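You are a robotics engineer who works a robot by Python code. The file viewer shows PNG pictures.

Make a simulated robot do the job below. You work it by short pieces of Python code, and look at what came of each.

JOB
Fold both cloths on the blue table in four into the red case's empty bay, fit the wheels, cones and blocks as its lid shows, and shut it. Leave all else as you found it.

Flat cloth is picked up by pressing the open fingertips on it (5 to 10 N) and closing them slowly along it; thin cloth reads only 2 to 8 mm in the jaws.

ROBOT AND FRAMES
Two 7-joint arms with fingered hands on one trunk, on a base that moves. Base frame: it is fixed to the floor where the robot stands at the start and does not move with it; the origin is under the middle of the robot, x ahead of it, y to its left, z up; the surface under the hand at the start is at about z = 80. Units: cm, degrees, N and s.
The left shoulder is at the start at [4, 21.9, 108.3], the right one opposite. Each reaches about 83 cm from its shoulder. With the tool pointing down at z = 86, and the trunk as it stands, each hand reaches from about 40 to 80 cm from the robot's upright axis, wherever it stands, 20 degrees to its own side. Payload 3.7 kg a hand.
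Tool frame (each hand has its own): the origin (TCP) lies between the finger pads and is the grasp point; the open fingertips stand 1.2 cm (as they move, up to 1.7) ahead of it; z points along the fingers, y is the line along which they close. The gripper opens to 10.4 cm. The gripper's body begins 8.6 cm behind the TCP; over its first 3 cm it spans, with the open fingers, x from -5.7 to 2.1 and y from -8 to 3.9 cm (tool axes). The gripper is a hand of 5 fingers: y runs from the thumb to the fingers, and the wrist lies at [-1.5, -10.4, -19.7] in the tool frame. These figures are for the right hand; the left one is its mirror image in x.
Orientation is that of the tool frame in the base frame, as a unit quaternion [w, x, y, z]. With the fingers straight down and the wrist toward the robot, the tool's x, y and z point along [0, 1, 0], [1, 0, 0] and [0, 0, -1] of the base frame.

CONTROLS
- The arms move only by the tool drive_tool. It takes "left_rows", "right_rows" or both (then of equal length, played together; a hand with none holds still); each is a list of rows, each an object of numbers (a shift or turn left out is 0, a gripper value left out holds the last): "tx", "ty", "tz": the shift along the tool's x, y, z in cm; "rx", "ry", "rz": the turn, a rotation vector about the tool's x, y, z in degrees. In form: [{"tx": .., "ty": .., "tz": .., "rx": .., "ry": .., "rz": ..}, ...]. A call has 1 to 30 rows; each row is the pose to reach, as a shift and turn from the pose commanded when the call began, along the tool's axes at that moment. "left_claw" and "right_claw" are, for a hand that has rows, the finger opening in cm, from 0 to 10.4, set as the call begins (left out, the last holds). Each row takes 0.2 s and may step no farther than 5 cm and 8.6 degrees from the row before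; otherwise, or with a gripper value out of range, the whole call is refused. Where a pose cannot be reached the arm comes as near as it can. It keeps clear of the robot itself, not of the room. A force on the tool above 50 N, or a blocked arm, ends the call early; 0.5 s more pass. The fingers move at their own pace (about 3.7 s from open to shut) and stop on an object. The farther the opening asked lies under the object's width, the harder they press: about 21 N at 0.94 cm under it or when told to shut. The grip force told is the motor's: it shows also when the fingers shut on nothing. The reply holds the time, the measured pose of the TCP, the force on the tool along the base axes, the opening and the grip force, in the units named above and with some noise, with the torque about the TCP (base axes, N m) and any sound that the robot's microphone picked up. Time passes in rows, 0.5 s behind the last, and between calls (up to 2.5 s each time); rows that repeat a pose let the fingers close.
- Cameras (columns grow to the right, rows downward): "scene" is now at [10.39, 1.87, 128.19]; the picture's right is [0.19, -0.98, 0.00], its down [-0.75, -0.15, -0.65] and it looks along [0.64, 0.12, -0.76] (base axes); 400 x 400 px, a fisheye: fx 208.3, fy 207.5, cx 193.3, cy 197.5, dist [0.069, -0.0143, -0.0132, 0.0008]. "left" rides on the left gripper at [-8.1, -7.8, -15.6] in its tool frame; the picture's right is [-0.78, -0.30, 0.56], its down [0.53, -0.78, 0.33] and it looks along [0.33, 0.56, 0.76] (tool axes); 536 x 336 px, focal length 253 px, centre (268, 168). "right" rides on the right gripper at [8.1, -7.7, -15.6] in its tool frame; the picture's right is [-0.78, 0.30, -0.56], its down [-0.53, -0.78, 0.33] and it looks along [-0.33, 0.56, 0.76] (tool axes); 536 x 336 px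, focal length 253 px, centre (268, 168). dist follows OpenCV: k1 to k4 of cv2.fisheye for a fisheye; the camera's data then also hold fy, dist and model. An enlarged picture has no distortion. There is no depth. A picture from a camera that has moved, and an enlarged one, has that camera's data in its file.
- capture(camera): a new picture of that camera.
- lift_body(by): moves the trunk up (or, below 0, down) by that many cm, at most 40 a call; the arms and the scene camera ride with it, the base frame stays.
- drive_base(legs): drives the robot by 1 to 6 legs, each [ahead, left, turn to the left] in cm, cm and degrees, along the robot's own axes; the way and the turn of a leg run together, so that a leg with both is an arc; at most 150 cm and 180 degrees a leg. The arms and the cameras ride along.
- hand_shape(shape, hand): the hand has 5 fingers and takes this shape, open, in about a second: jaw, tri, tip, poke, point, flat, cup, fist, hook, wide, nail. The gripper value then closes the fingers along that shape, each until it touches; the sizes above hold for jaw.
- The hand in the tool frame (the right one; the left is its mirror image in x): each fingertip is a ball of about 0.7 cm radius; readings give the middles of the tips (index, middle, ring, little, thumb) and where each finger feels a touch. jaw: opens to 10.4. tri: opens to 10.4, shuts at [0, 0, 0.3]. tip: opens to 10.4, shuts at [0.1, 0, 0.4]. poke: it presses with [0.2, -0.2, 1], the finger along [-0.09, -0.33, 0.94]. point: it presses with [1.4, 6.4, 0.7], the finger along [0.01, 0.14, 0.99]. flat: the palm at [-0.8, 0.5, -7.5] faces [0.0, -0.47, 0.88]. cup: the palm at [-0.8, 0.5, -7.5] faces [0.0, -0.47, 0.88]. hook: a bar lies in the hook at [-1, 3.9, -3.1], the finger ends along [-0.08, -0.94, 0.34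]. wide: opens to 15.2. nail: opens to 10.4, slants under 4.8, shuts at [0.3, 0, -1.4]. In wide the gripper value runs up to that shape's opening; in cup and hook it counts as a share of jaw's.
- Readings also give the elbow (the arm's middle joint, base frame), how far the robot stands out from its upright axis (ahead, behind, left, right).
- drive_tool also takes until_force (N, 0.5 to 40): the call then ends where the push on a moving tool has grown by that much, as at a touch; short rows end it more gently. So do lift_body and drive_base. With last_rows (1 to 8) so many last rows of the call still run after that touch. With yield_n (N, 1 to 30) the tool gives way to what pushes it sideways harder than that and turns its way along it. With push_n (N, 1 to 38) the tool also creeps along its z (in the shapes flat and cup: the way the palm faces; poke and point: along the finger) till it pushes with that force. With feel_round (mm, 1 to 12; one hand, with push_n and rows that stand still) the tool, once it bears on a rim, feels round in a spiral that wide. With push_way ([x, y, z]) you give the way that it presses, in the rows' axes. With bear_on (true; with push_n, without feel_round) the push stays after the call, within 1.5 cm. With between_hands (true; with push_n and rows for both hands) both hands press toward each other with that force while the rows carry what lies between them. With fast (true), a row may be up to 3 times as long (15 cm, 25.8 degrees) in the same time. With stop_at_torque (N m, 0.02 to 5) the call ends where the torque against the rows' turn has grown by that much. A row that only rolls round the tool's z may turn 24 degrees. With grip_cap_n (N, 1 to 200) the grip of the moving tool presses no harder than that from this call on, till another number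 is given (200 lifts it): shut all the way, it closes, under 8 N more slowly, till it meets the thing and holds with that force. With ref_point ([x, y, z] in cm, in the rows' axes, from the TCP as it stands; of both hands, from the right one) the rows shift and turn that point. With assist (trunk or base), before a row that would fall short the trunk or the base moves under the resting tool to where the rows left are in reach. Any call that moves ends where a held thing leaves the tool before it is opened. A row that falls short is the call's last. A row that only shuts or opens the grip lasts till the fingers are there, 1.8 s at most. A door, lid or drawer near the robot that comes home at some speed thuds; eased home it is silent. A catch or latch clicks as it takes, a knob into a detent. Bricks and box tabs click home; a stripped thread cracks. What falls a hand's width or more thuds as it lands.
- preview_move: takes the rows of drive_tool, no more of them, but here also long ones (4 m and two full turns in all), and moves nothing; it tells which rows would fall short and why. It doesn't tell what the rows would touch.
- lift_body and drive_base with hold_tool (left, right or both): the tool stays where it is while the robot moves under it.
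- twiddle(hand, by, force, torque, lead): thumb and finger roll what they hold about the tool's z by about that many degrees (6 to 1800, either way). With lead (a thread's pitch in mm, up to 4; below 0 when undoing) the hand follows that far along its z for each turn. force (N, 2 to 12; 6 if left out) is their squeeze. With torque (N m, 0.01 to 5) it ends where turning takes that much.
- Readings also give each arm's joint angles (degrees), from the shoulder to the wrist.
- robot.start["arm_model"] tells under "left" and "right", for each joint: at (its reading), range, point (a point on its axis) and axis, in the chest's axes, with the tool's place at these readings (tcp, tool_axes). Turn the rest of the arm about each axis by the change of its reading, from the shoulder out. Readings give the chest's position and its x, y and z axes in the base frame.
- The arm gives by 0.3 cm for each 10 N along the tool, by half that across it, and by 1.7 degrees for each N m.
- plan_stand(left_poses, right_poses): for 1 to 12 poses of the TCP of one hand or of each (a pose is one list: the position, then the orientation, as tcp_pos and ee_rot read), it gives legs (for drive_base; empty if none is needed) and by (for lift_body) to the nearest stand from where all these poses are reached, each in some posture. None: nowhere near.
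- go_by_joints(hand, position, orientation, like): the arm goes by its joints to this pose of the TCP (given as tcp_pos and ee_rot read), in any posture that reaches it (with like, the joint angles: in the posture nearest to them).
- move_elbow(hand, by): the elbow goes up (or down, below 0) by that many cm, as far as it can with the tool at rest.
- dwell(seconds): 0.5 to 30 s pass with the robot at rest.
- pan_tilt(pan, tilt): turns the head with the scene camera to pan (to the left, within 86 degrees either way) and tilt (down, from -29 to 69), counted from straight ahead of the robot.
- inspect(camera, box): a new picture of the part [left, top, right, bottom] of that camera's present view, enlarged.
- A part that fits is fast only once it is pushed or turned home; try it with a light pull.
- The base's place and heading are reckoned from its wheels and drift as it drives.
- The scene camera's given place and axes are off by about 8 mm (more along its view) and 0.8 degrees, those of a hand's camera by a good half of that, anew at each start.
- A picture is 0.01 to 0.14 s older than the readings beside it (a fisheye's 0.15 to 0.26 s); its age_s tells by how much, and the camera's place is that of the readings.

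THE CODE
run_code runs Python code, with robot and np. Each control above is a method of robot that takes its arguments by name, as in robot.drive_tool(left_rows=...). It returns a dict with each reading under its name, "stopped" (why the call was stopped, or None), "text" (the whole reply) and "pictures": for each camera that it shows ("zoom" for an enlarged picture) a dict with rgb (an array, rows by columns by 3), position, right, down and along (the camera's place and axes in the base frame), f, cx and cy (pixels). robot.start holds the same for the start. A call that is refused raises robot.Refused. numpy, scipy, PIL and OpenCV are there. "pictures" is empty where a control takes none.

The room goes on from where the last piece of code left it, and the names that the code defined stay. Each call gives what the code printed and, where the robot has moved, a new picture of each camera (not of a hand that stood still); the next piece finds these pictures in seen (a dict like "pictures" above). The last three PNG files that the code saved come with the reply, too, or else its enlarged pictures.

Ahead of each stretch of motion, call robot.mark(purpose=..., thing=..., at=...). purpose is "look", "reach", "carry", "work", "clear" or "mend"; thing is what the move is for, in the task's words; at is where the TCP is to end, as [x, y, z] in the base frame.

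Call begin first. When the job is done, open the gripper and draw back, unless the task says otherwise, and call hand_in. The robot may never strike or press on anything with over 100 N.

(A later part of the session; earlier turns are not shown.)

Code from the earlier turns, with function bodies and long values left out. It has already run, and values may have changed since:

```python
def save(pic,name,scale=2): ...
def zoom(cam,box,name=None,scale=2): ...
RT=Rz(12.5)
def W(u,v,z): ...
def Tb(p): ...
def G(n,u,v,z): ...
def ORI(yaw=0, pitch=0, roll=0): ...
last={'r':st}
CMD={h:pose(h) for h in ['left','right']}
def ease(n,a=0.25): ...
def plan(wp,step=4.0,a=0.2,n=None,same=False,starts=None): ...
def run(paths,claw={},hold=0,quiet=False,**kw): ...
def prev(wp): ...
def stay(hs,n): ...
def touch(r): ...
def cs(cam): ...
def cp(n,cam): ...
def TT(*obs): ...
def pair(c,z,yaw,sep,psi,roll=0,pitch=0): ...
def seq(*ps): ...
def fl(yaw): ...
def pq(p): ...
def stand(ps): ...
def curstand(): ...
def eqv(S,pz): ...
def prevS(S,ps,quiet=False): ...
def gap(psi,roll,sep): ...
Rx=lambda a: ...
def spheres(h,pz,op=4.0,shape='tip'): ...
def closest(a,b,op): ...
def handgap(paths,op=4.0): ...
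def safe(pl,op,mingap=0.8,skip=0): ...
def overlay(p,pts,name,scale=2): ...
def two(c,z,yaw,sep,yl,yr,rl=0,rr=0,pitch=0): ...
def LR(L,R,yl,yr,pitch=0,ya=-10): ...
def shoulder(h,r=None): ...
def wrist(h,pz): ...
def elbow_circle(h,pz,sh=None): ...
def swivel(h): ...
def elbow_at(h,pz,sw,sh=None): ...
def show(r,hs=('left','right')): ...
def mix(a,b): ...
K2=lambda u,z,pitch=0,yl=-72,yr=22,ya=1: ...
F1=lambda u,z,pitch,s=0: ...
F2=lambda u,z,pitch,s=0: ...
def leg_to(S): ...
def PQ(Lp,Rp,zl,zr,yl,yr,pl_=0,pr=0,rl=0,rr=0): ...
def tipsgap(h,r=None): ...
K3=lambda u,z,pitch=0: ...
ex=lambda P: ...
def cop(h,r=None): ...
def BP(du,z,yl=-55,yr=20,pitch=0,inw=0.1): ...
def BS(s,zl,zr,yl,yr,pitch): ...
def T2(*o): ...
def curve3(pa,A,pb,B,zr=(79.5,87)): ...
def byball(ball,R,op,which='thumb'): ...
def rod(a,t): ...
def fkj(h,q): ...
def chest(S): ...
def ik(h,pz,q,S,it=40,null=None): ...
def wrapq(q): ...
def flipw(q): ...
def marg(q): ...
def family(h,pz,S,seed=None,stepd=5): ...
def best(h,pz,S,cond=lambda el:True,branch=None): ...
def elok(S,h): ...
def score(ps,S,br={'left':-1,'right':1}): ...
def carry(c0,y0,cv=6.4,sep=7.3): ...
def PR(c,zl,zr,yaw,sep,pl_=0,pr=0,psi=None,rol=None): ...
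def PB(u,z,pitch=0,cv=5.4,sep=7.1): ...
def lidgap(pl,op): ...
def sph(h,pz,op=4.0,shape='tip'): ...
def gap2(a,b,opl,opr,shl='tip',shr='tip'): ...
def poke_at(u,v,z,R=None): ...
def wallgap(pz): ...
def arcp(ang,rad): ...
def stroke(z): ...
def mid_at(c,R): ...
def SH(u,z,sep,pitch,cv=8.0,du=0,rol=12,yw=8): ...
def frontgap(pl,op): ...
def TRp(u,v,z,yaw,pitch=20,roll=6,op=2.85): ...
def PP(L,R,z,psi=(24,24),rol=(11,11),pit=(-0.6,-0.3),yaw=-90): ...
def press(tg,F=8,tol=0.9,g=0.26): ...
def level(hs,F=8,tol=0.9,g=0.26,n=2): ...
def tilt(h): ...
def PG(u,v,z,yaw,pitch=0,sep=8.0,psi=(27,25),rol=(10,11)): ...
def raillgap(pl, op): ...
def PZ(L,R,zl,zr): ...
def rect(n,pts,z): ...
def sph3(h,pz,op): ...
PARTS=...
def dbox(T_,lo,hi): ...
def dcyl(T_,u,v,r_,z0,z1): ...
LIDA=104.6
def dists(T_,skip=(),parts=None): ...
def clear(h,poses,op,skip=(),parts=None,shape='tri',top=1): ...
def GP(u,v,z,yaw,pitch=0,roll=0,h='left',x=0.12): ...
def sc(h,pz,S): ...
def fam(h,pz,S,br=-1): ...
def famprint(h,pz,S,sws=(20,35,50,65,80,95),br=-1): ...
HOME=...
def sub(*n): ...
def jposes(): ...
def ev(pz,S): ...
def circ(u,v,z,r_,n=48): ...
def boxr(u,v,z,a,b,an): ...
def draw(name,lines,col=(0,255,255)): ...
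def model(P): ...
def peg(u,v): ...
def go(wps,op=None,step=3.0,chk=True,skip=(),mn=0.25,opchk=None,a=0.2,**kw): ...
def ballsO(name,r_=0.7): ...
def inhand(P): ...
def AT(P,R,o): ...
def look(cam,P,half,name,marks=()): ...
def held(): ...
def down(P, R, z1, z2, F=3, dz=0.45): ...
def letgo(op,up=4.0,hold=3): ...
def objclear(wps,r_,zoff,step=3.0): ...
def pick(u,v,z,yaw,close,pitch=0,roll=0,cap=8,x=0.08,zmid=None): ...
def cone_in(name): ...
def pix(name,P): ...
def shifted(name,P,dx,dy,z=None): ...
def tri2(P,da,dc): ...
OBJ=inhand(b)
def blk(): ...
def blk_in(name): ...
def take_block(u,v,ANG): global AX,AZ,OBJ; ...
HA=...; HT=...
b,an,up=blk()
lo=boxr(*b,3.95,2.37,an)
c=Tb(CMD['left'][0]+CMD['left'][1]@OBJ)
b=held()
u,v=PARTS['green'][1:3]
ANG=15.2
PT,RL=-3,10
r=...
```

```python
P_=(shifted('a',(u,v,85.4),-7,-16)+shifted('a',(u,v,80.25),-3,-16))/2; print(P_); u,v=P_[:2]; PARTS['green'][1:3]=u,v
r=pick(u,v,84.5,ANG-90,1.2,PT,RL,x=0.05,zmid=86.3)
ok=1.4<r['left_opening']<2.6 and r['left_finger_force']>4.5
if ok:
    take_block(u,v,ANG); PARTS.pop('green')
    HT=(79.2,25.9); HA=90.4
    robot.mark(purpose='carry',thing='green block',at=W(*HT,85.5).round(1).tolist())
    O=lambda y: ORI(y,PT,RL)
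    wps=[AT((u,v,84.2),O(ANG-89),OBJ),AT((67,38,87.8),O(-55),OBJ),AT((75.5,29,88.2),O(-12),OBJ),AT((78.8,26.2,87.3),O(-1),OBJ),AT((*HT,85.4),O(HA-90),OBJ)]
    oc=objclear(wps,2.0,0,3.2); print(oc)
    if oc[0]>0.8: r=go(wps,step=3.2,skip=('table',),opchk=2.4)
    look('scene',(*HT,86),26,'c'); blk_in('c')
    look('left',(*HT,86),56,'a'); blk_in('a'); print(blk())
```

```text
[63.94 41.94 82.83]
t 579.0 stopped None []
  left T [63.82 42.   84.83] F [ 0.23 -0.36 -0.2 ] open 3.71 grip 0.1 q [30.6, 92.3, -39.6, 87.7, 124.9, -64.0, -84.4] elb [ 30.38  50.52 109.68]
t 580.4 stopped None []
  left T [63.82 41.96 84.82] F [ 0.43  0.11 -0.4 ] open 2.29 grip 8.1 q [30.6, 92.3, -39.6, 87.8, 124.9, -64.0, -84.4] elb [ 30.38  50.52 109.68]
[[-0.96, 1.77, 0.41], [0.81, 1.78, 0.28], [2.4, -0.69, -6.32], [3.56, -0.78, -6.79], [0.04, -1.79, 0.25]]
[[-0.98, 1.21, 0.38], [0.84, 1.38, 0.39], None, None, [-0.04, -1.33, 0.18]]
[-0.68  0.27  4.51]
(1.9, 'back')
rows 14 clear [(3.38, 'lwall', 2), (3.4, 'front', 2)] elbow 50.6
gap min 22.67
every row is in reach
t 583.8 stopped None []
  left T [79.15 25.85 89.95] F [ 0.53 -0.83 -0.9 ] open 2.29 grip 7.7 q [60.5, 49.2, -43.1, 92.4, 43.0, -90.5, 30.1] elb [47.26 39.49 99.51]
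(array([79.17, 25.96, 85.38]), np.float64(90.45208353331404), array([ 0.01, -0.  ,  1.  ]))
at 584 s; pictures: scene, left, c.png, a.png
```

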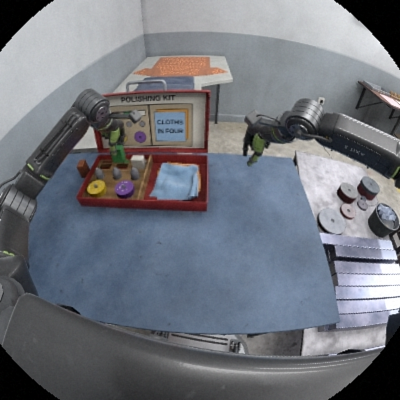

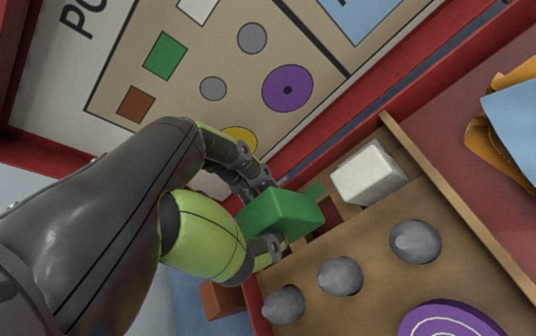

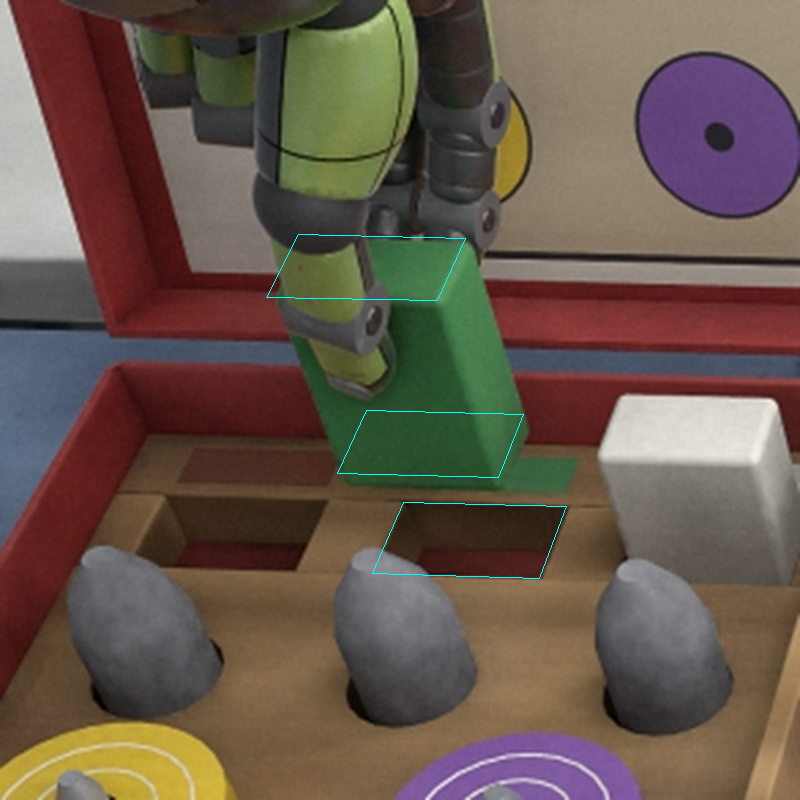

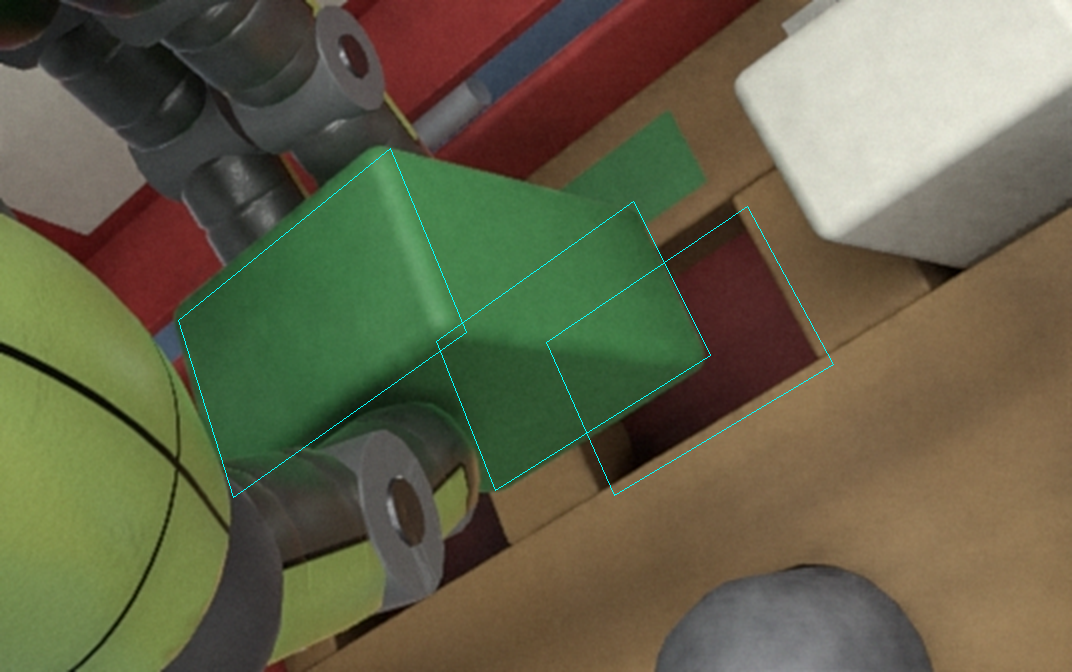

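```python
b=held()
bn=G('a',709,360,b[2]); bl=G('a',492,495,b[2]); pn=G('a',818,358,82.45); pf=G('a',733,199,82.45); pl_=G('a',600,490,82.45)
print(bn,bl,pn,pf,pl_)
bc=(bn+bl)/2+[1.185,0,0]; pc_=(pn+pl_)/2+[1.34,0,0]; d1=(pc_-bc)[:2]
tb=T2(('a',709,360),('c',503,489)); tp=T2(('a',818,358),('c',541,579)); print(tb,tp)
d2=(tp[0]-tb[0])[:2]+[0.155,0.15]; print(d1,d2,np.degrees(np.arctan2(*(bl-bn)[1::-1])),np.degrees(np.arctan2(*(pl_-pn)[1::-1])))
d=(d1+d2)/2
if np.abs(d1-d2).max()<0.2:
    c=Tb(CMD['left'][0]+CMD['left'][1]@OBJ); m=(b+c)/2
    r=down((m[0]+d[0],m[1]+d[1]),ORI(HA-90,PT,RL),83.4,80.4,F=3,dz=0.4)
look('left',(*HT,84),60,'a'); look('scene',(*HT,84),26,'c')
```

```text
[77.95 24.02 85.38] [77.94 28.03 85.38] [78.01 23.85 82.45] [80.72 23.85 82.45] [77.97 28.11 82.45]
(array([78.07, 24.09, 84.99]), [0.1, 0.1]) (array([78.14, 23.96, 81.99]), [0.08, 0.08])
[ 0.2  -0.05] [0.23 0.01] 90.23763687753643 90.55585214550182
t 586.8 stopped stopped in row 8 (left hand): the force on the tool changed by as much as was asked; the commanded pose now lies on the row's line, as far along as the tool got []
  left T [79.31 25.84 85.43] F [ 0.25 -0.26  0.4 ] open 2.29 grip 8.1 q [55.3, 49.1, -43.9, 91.6, 40.4, -85.0, 31.4] elb [46.35 39.5  97.71]
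held [79.33 25.95 80.86]
at 587 s; pictures: scene, left, a.png, c.png
```

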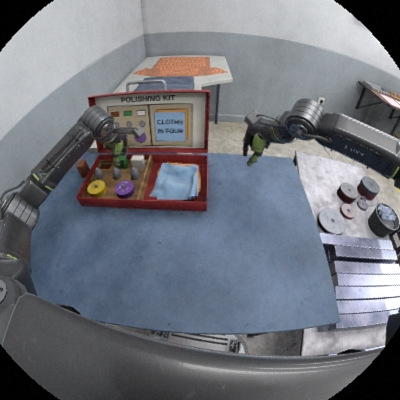

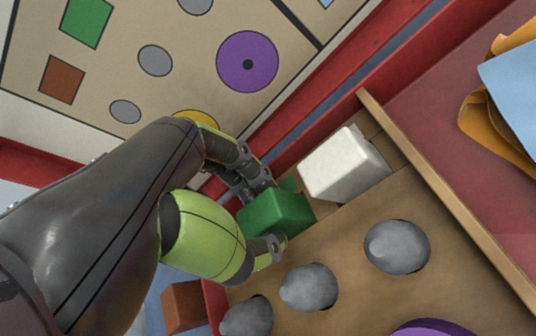

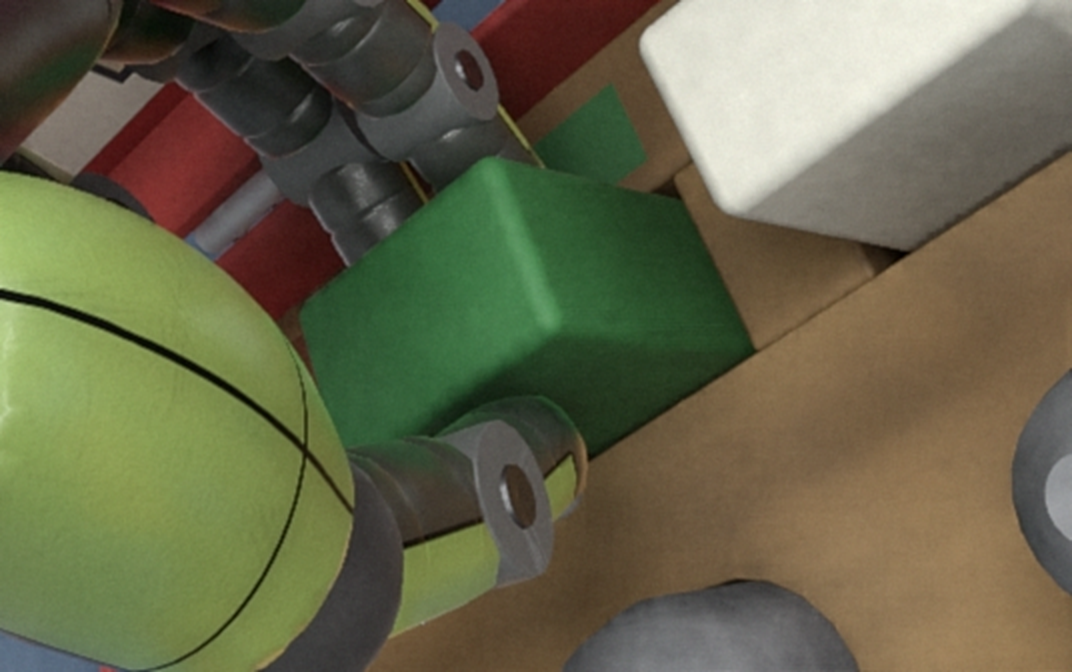

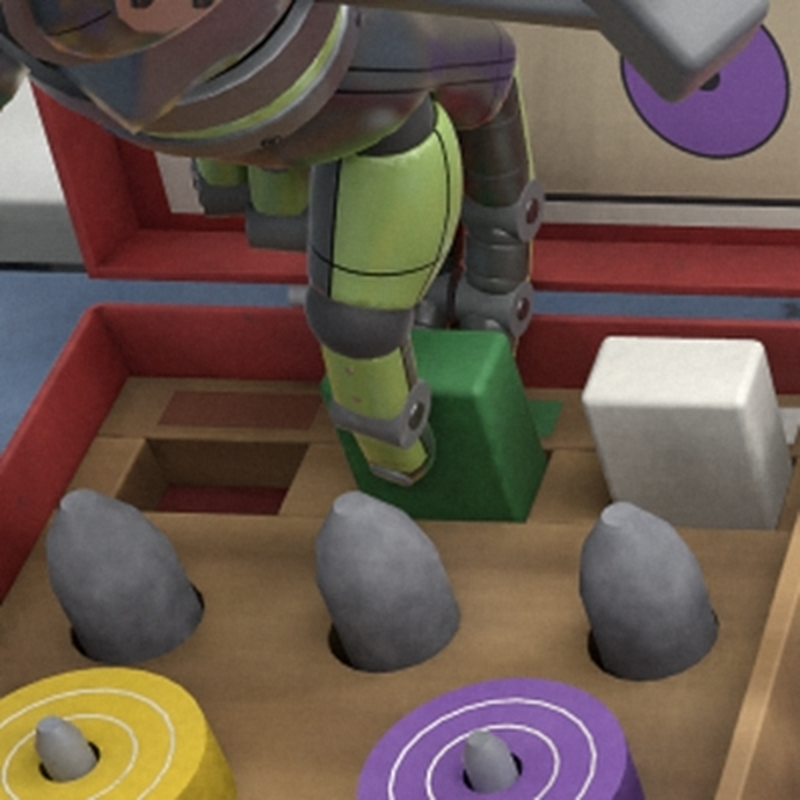

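```python
PARTS['green']=HOME['green']; PARTS['brown'][1:3]=77.65,40.15
u,v=PARTS['brown'][1:3]; ANG=9.5
for rl in (12,16,20): print(rl,famprint('left',GP(u,v,84.5,ANG-90,-3,rl),curstand(),(65,80)),clear('left',GP(u,v,84.5,ANG-90,-3,rl),3.4,('brown','table'),top=2))
PT,RL=-3,17
robot.mark(purpose='clear',thing='green block',at=W(79.3,25.9,88.5).round(1).tolist())
r=letgo(3.1,3.0)
robot.mark(purpose='reach',thing='brown block',at=W(u,v,85).round(1).tolist())
if not r['stopped']: r=go([GP(78,29.5,89.3,-16,-3,12),GP(77,37,89.0,-58,-3,16),GP(u,v,87.2,ANG-90,PT,RL,x=0.05)],op=3.5,step=3.4,skip=('table',))
look('scene',(77,27,84),30,'c'); look('left',(u,v,83.8),66,'a'); draw('a',model(['b',u,v,80.25,ANG])+ballsO('a'))
```

```text
12 [(65, 30, (45, 43, 103)), (80, 36, (45, 43, 105))] [(1.01, 'lwall', 2), (1.87, 'tray', 2)]
16 [(65, 35, (43, 44, 102)), (80, 41, (43, 45, 105))] [(1.01, 'lwall', 2), (1.84, 'tray', 2)]
20 [(65, 38, (42, 45, 102)), (80, 46, (41, 46, 105))] [(1.02, 'lwall', 2), (1.81, 'tray', 2)]
t 588.7 stopped None []
  left T [79.32 25.88 88.43] F [ 0.17 -1.06 -0.3 ] open 3.22 grip 0.0 q [58.5, 49.0, -42.9, 92.0, 41.9, -88.6, 30.1] elb [47.03 39.46 98.71]
rows 13 clear [(1.27, 'brown', 2), (1.76, 'green', 2)] elbow 46.7
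gap min 23.41
every row is in reach
t 591.7 stopped None []
  left T [77.56 40.21 87.51] F [-0.17  0.14 -0.4 ] open 3.54 grip 0.0 q [57.3, 60.2, -32.5, 58.2, 94.0, -86.3, -89.7] elb [ 43.15  43.91 101.29]
at 592 s; pictures: scene, left, c.png, a.png
```

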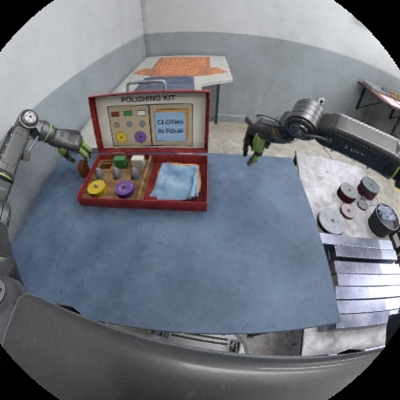

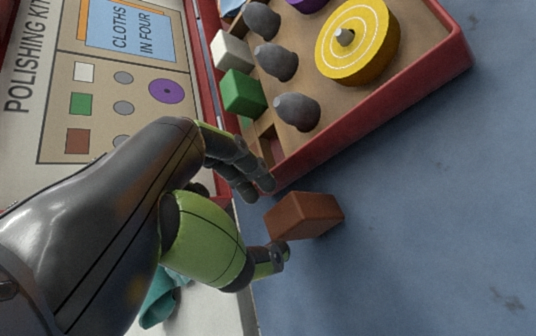

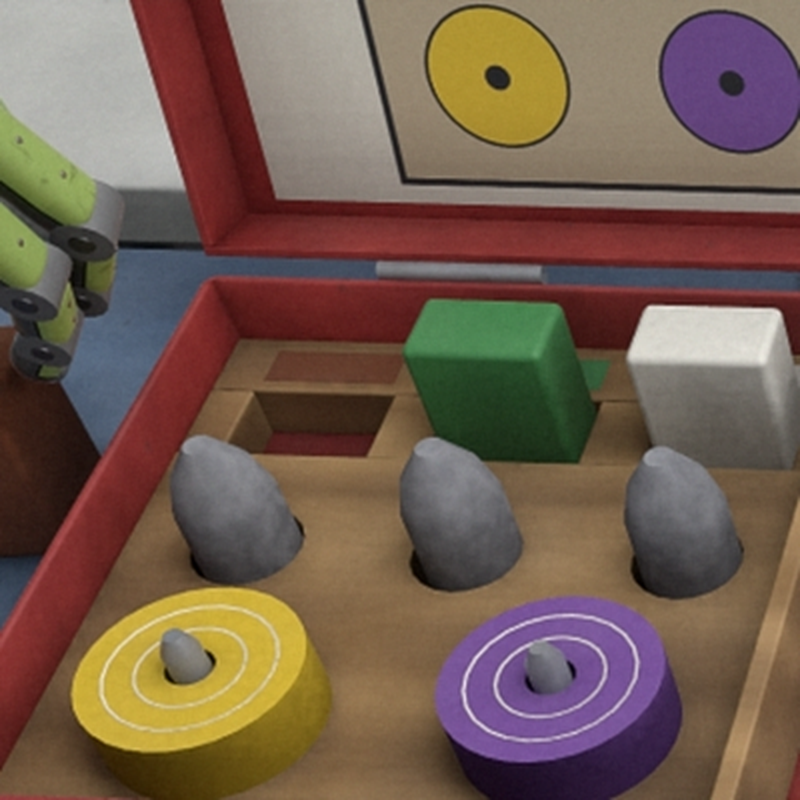

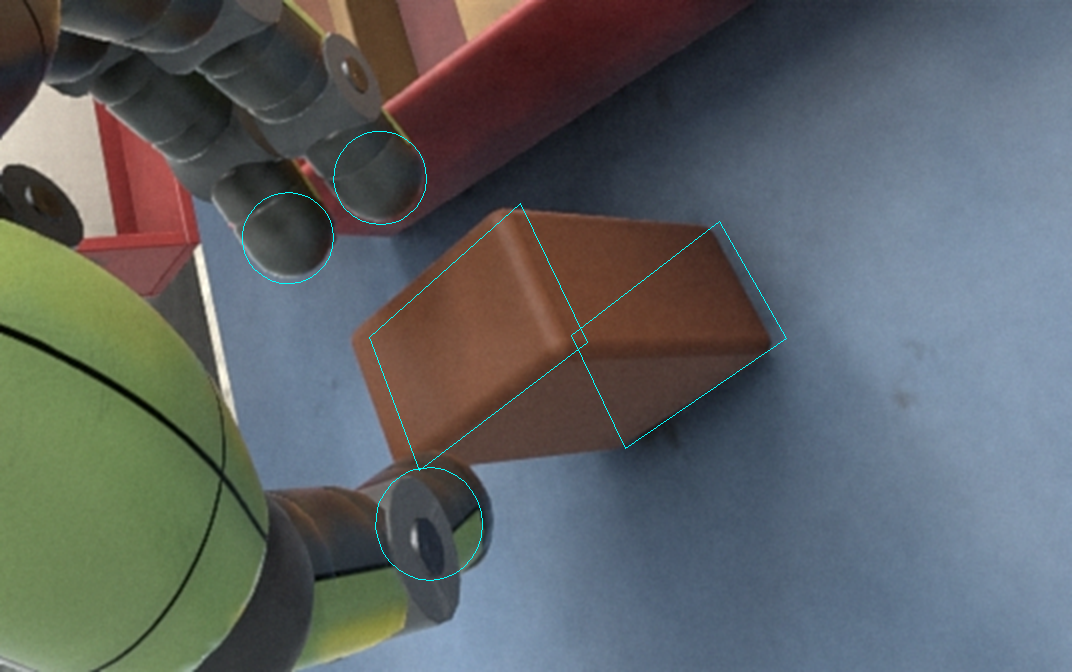

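```python
P_=(shifted('a',(u,v,85.4),-17,3)+shifted('a',(u,v,80.25),-12,4))/2; print(P_); u,v=P_[:2]; PARTS['brown'][1:3]=u,v
r=pick(u,v,84.45,ANG-90,1.2,PT,RL,x=0.05,zmid=86.3)
ok=1.4<r['left_opening']<2.6 and r['left_finger_force']>4.5
if ok:
    take_block(u,v,ANG); PARTS.pop('brown')
    HT=(79.25,32.25); HA=90.4
    robot.mark(purpose='carry',thing='brown block',at=W(*HT,85.5).round(1).tolist())
    O=lambda y: ORI(y,PT,RL)
    wps=[AT((u,v+0.1,84.3),O(ANG-88),OBJ),AT((78.2,38.5,87.0),O(-55),OBJ),AT((78.9,34,87.4),O(-15),OBJ),AT((*HT,85.9),O(HA-90),OBJ)]
    oc=objclear(wps,2.3,0,3.2); print(oc)
    if oc[0]>0.6: r=go(wps,step=3.2,skip=('table',),opchk=2.4)
    look('scene',(*HT,86),26,'c'); blk_in('c')
    look('left',(*HT,86),58,'a'); blk_in('a'); print(blk())
```

```text
[77.96 40.1  82.83]
t 592.8 stopped None []
  left T [77.86 40.11 84.86] F [0.13 0.59 1.3 ] open 3.54 grip 0.0 q [54.6, 59.0, -32.3, 56.6, 93.9, -83.6, -91.9] elb [ 43.17  43.6  100.3 ]
t 594.0 stopped None []
  left T [77.87 40.12 84.76] F [ 0.   0.  -0.3] open 2.46 grip 7.5 q [54.6, 59.0, -32.3, 56.7, 93.8, -83.6, -91.9] elb [ 43.17  43.6  100.3 ]
[[-0.91, 1.79, 0.29], [0.78, 1.85, 0.34], [2.5, -0.74, -6.28], [3.63, -0.7, -6.92], [-0.08, -1.81, 0.18]]
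[[-0.87, 1.24, 0.44], [0.87, 1.32, 0.33], None, None, [-0.13, -1.13, 0.22]]
[-1.24  0.28  4.33]
(1.8, 'lwall')
rows 13 clear [(1.68, 'lwall', 2), (2.98, 'tray', 2)] elbow 46.5
gap min 27.28
every row is in reach
t 596.9 stopped None []
  left T [79.21 32.25 90.38] F [ 0.58 -0.64 -0.8 ] open 2.35 grip 8.0 q [59.6, 54.2, -42.6, 91.1, 41.0, -88.6, 22.7] elb [ 45.57  41.5  100.29]
(array([79.28, 32.34, 85.87]), np.float64(90.46265508643361), array([-0.01,  0.  ,  1.  ]))
at 597 s; pictures: scene, left, c.png, a.png
```

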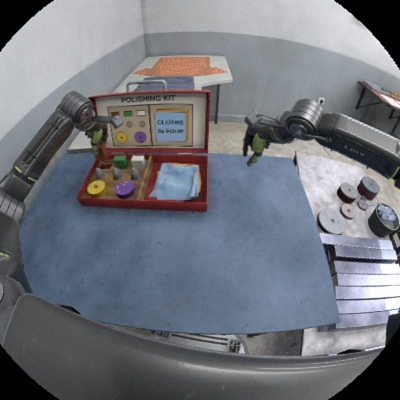

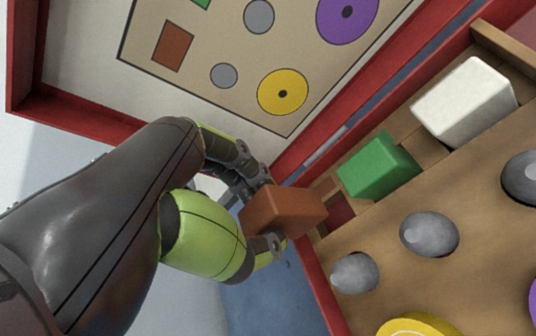

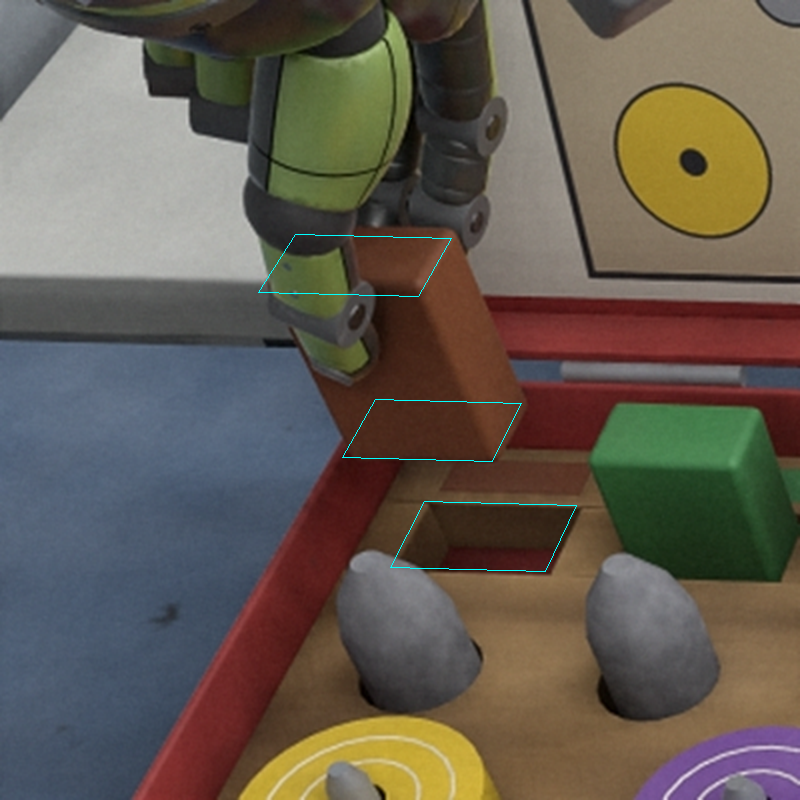

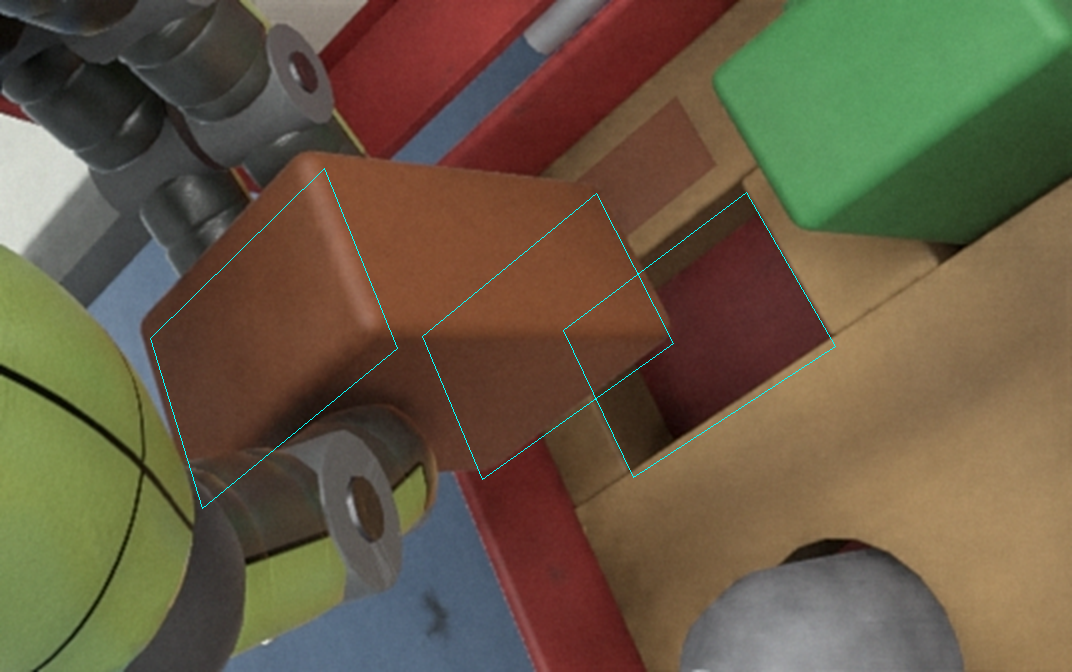

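```python
b=held()
bn=G('a',672,333,b[2]); bl=G('a',478,471,b[2]); pn=G('a',830,335,82.45); pf=G('a',741,180,82.45); pl_=G('a',629,471,82.45)
print(bn,bl,pn,pf,pl_)
bc=(bn+bl)/2+[1.185,0,0]; pc_=(pn+pl_)/2+[1.34,0,0]; d1=(pc_-bc)[:2]
tb=T2(('a',672,333),('c',497,461)); tp=T2(('a',830,335),('c',551,574)); print(tb,tp)
d2=(tp[0]-tb[0])[:2]+[0.155,0.15]; print(d1,d2,np.degrees(np.arctan2(*(bl-bn)[1::-1])),np.degrees(np.arctan2(*(pl_-pn)[1::-1])))
d=(d1+d2)/2
if np.abs(d1-d2).max()<0.2:
    c=Tb(CMD['left'][0]+CMD['left'][1]@OBJ); m=(b+c)/2
    r=down((m[0]+d[0],m[1]+d[1]),ORI(HA-90,PT,RL),83.4,80.3,F=3,dz=0.4)
look('left',(*HT,84),60,'a'); look('scene',(*HT,84),26,'c')
```

```text
[78.23 30.3  85.87] [78.21 34.32 85.87] [78.04 30.01 82.45] [80.76 30.01 82.45] [77.96 34.26 82.45]
(array([78.27, 30.35, 85.76]), [0.02, 0.02]) (array([78.19, 30.21, 81.93]), [0.04, 0.04])
[-0.06 -0.17] [0.07 0.01] 90.3774805785227 91.10463779862613
t 600.0 stopped stopped in row 8 (left hand): the force on the tool changed by as much as was asked; the commanded pose now lies on the row's line, as far along as the tool got []
  left T [79.31 32.17 85.23] F [ 0.48 -0.62  0.4 ] open 2.32 grip 8.2 q [54.6, 54.6, -45.0, 90.4, 39.0, -81.9, 25.7] elb [44.7  41.71 98.7 ]
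held [79.38 32.25 80.72]
at 600 s; pictures: scene, left, a.png, c.png
```

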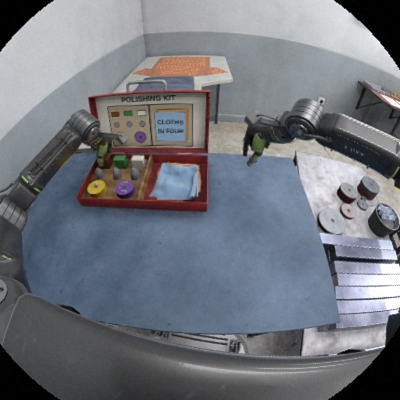

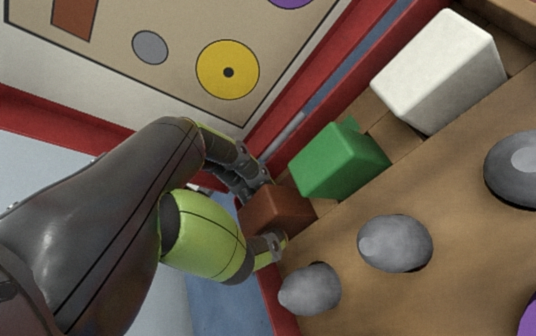

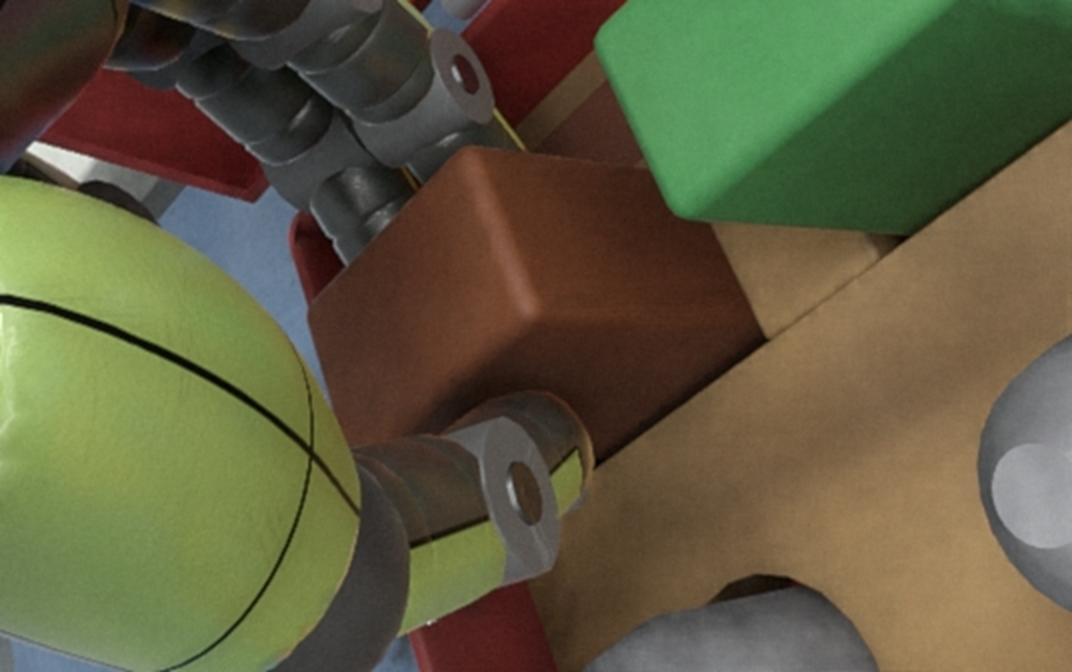

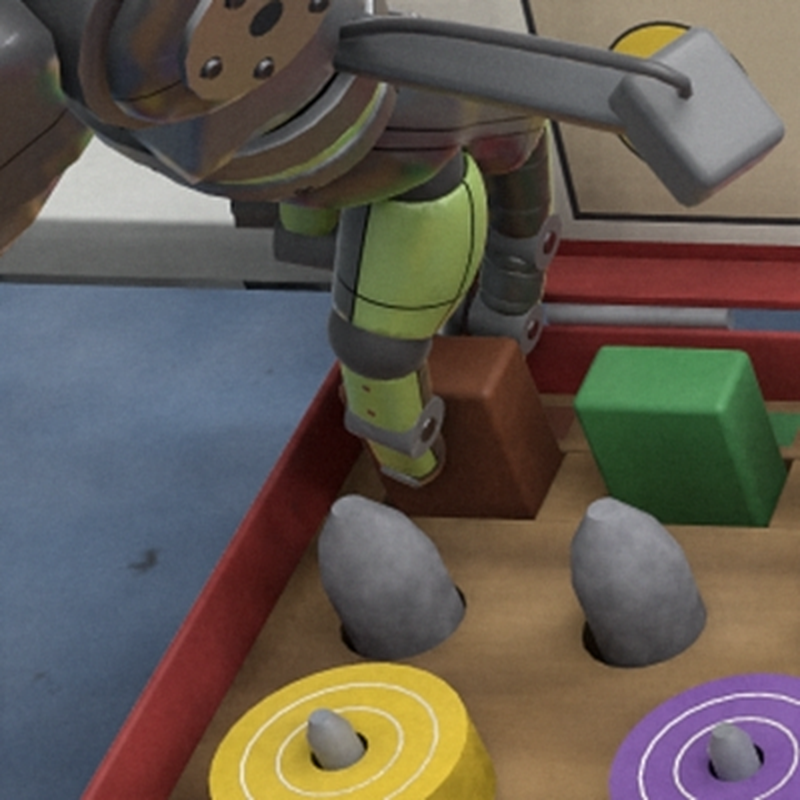

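```python
import inspect as _insp
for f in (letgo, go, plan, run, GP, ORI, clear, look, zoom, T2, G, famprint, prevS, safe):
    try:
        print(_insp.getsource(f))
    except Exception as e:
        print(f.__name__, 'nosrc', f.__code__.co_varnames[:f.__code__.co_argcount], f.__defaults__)
print(PARTS, HOME)
print(show(last) if 'last' in globals() else None)
```

```text
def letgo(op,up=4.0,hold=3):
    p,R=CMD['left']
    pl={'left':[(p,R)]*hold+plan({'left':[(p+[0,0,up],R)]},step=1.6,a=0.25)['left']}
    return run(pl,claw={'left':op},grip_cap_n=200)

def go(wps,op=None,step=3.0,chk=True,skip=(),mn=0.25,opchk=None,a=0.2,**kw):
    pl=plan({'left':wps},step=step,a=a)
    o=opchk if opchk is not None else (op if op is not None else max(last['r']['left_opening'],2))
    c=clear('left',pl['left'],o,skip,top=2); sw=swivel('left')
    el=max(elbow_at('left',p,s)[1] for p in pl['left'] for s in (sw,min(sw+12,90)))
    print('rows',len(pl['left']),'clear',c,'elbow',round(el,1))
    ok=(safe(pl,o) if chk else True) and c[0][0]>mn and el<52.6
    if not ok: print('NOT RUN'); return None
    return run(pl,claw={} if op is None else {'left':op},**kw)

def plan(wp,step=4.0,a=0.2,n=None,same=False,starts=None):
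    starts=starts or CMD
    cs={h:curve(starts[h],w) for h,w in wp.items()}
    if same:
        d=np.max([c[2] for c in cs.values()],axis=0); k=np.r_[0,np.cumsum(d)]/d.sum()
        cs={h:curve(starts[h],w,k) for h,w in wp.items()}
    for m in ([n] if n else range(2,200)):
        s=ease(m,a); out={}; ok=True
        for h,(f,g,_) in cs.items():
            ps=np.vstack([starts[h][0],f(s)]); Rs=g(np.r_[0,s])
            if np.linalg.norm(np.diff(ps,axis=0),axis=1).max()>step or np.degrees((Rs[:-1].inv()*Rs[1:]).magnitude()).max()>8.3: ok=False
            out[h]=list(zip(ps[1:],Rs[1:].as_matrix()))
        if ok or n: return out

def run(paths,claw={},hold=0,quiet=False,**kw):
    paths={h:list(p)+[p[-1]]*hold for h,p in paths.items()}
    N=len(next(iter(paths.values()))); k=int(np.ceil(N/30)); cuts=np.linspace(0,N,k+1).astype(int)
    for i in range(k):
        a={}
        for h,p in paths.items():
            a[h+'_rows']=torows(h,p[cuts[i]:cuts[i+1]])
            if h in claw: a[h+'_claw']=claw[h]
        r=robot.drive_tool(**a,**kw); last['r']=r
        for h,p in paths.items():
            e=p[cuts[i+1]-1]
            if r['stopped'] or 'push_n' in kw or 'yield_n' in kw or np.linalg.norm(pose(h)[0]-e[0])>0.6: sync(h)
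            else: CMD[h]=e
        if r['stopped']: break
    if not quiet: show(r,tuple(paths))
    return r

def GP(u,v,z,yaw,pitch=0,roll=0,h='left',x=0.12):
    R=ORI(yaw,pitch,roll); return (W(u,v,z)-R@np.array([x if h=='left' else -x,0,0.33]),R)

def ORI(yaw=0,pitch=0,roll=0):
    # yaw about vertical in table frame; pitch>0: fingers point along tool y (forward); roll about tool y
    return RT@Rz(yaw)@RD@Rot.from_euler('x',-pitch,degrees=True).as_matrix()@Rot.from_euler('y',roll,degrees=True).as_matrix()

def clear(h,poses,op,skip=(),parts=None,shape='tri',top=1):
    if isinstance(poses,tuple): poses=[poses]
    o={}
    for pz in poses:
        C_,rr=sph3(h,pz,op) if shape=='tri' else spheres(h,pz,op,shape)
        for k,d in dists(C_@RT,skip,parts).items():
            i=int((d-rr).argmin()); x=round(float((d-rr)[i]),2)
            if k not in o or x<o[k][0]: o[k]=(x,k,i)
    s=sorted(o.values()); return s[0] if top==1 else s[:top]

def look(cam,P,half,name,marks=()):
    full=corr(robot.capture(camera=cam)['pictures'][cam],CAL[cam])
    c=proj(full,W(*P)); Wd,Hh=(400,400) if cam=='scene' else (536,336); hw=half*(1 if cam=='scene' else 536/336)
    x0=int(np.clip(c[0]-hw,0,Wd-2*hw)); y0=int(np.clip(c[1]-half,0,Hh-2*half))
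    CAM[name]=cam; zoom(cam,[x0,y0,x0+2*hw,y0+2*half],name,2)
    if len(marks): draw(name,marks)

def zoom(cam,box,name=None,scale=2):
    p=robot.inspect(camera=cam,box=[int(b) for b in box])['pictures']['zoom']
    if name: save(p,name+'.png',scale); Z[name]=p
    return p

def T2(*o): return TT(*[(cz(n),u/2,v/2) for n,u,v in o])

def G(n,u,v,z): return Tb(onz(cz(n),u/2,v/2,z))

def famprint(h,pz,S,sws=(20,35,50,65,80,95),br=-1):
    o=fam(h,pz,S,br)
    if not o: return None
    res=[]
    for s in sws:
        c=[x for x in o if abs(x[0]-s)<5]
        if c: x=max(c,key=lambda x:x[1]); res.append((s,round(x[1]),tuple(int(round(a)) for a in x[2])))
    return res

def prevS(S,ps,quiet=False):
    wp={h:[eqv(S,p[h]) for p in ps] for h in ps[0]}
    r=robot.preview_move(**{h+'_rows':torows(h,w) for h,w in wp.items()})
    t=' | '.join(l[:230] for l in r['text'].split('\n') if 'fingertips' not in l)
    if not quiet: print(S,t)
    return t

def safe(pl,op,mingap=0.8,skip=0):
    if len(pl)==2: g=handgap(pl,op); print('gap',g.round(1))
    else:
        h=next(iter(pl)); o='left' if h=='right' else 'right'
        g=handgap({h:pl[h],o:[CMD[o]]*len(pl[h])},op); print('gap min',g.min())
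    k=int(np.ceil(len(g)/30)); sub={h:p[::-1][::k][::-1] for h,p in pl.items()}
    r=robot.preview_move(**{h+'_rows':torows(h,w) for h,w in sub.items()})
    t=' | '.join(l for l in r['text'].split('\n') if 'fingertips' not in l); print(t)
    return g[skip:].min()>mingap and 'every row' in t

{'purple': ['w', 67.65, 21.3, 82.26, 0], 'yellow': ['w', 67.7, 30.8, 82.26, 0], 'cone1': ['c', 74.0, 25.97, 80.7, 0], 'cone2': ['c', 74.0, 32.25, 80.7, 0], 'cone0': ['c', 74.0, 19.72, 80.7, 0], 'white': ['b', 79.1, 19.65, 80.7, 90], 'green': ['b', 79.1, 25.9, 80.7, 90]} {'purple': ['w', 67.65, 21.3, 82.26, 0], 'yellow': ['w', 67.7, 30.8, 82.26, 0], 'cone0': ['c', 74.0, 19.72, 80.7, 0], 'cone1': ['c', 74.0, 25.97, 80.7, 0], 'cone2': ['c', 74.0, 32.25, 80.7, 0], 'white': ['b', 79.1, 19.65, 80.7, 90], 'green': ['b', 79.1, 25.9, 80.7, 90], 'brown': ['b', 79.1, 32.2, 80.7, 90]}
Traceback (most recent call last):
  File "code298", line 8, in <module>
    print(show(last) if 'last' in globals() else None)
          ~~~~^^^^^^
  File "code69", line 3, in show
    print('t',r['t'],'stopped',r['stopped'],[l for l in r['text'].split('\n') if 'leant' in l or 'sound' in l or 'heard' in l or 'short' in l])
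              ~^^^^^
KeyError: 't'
at 600 s; pictures: none, as the robot has not moved
```

```python
PARTS['brown']=HOME['brown']
p,R=CMD['left']
robot.mark(purpose='clear',thing='brown block',at=[float(x) for x in p+[0,0,3]])
letgo(3.1,3.0)
look('scene',(76,22,84),50,'tray1')
look('scene',(89,16,105),40,'hand1')
```

```text
t 601.8 stopped None []
  left T [79.25 32.17 88.23] F [ 0.59 -1.05 -0.1 ] open 3.16 grip 0.0 q [57.7, 54.6, -43.9, 91.0, 40.5, -85.7, 24.0] elb [45.19 41.72 99.7 ]
at 602 s; pictures: scene, left, tray1.png, hand1.png
```

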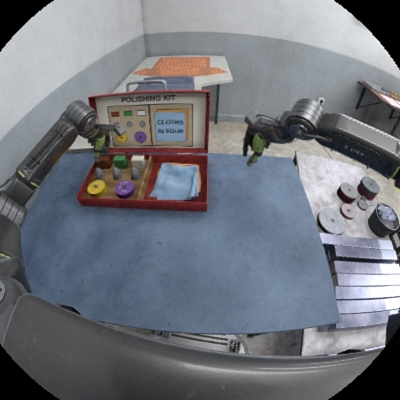

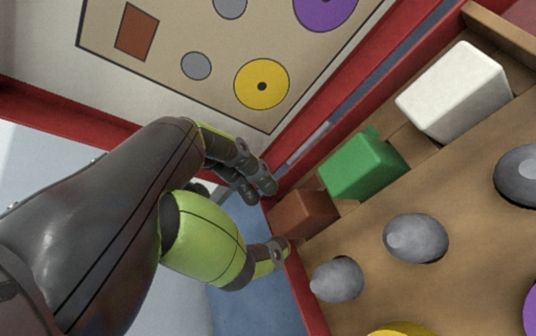

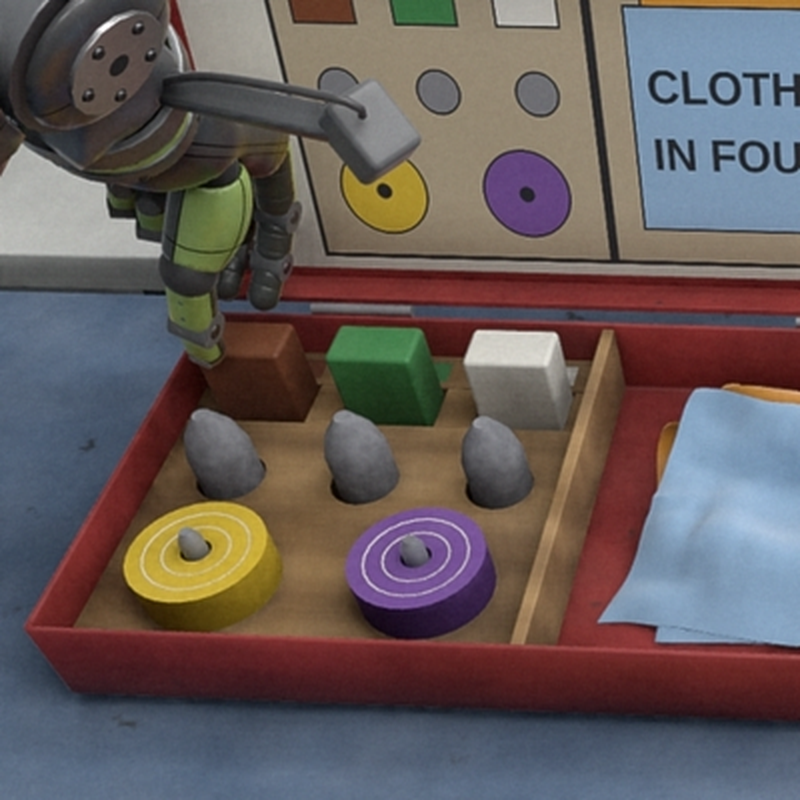

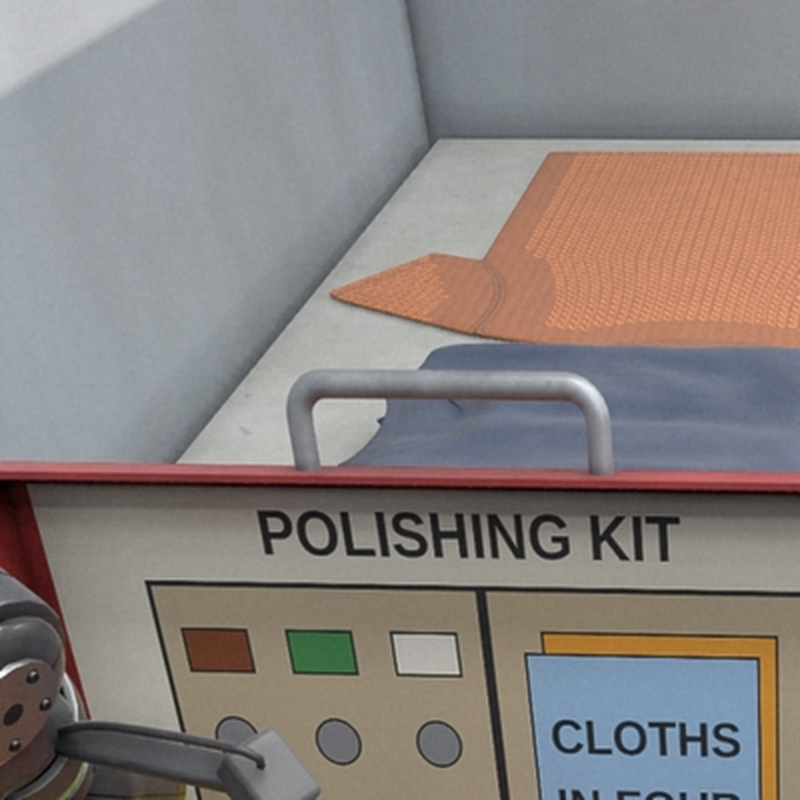

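```python
for cam in ('right','left'):
    p=robot.capture(camera=cam)['pictures'][cam]
    save(p,cam+'_full.png',2)
    print(cam,Tb(np.array(p['position'])), np.array(p['along'])@RT)
look('scene',(76,12,90),75,'case1')
print(LIDA)
```

```text
right [ 64.04 -10.94 108.44] [ 0.62 -0.07 -0.78]
left [ 72.12  19.8  101.07] [ 0.52  0.54 -0.65]
104.6
at 602 s; pictures: right_full.png, left_full.png, case1.png
```

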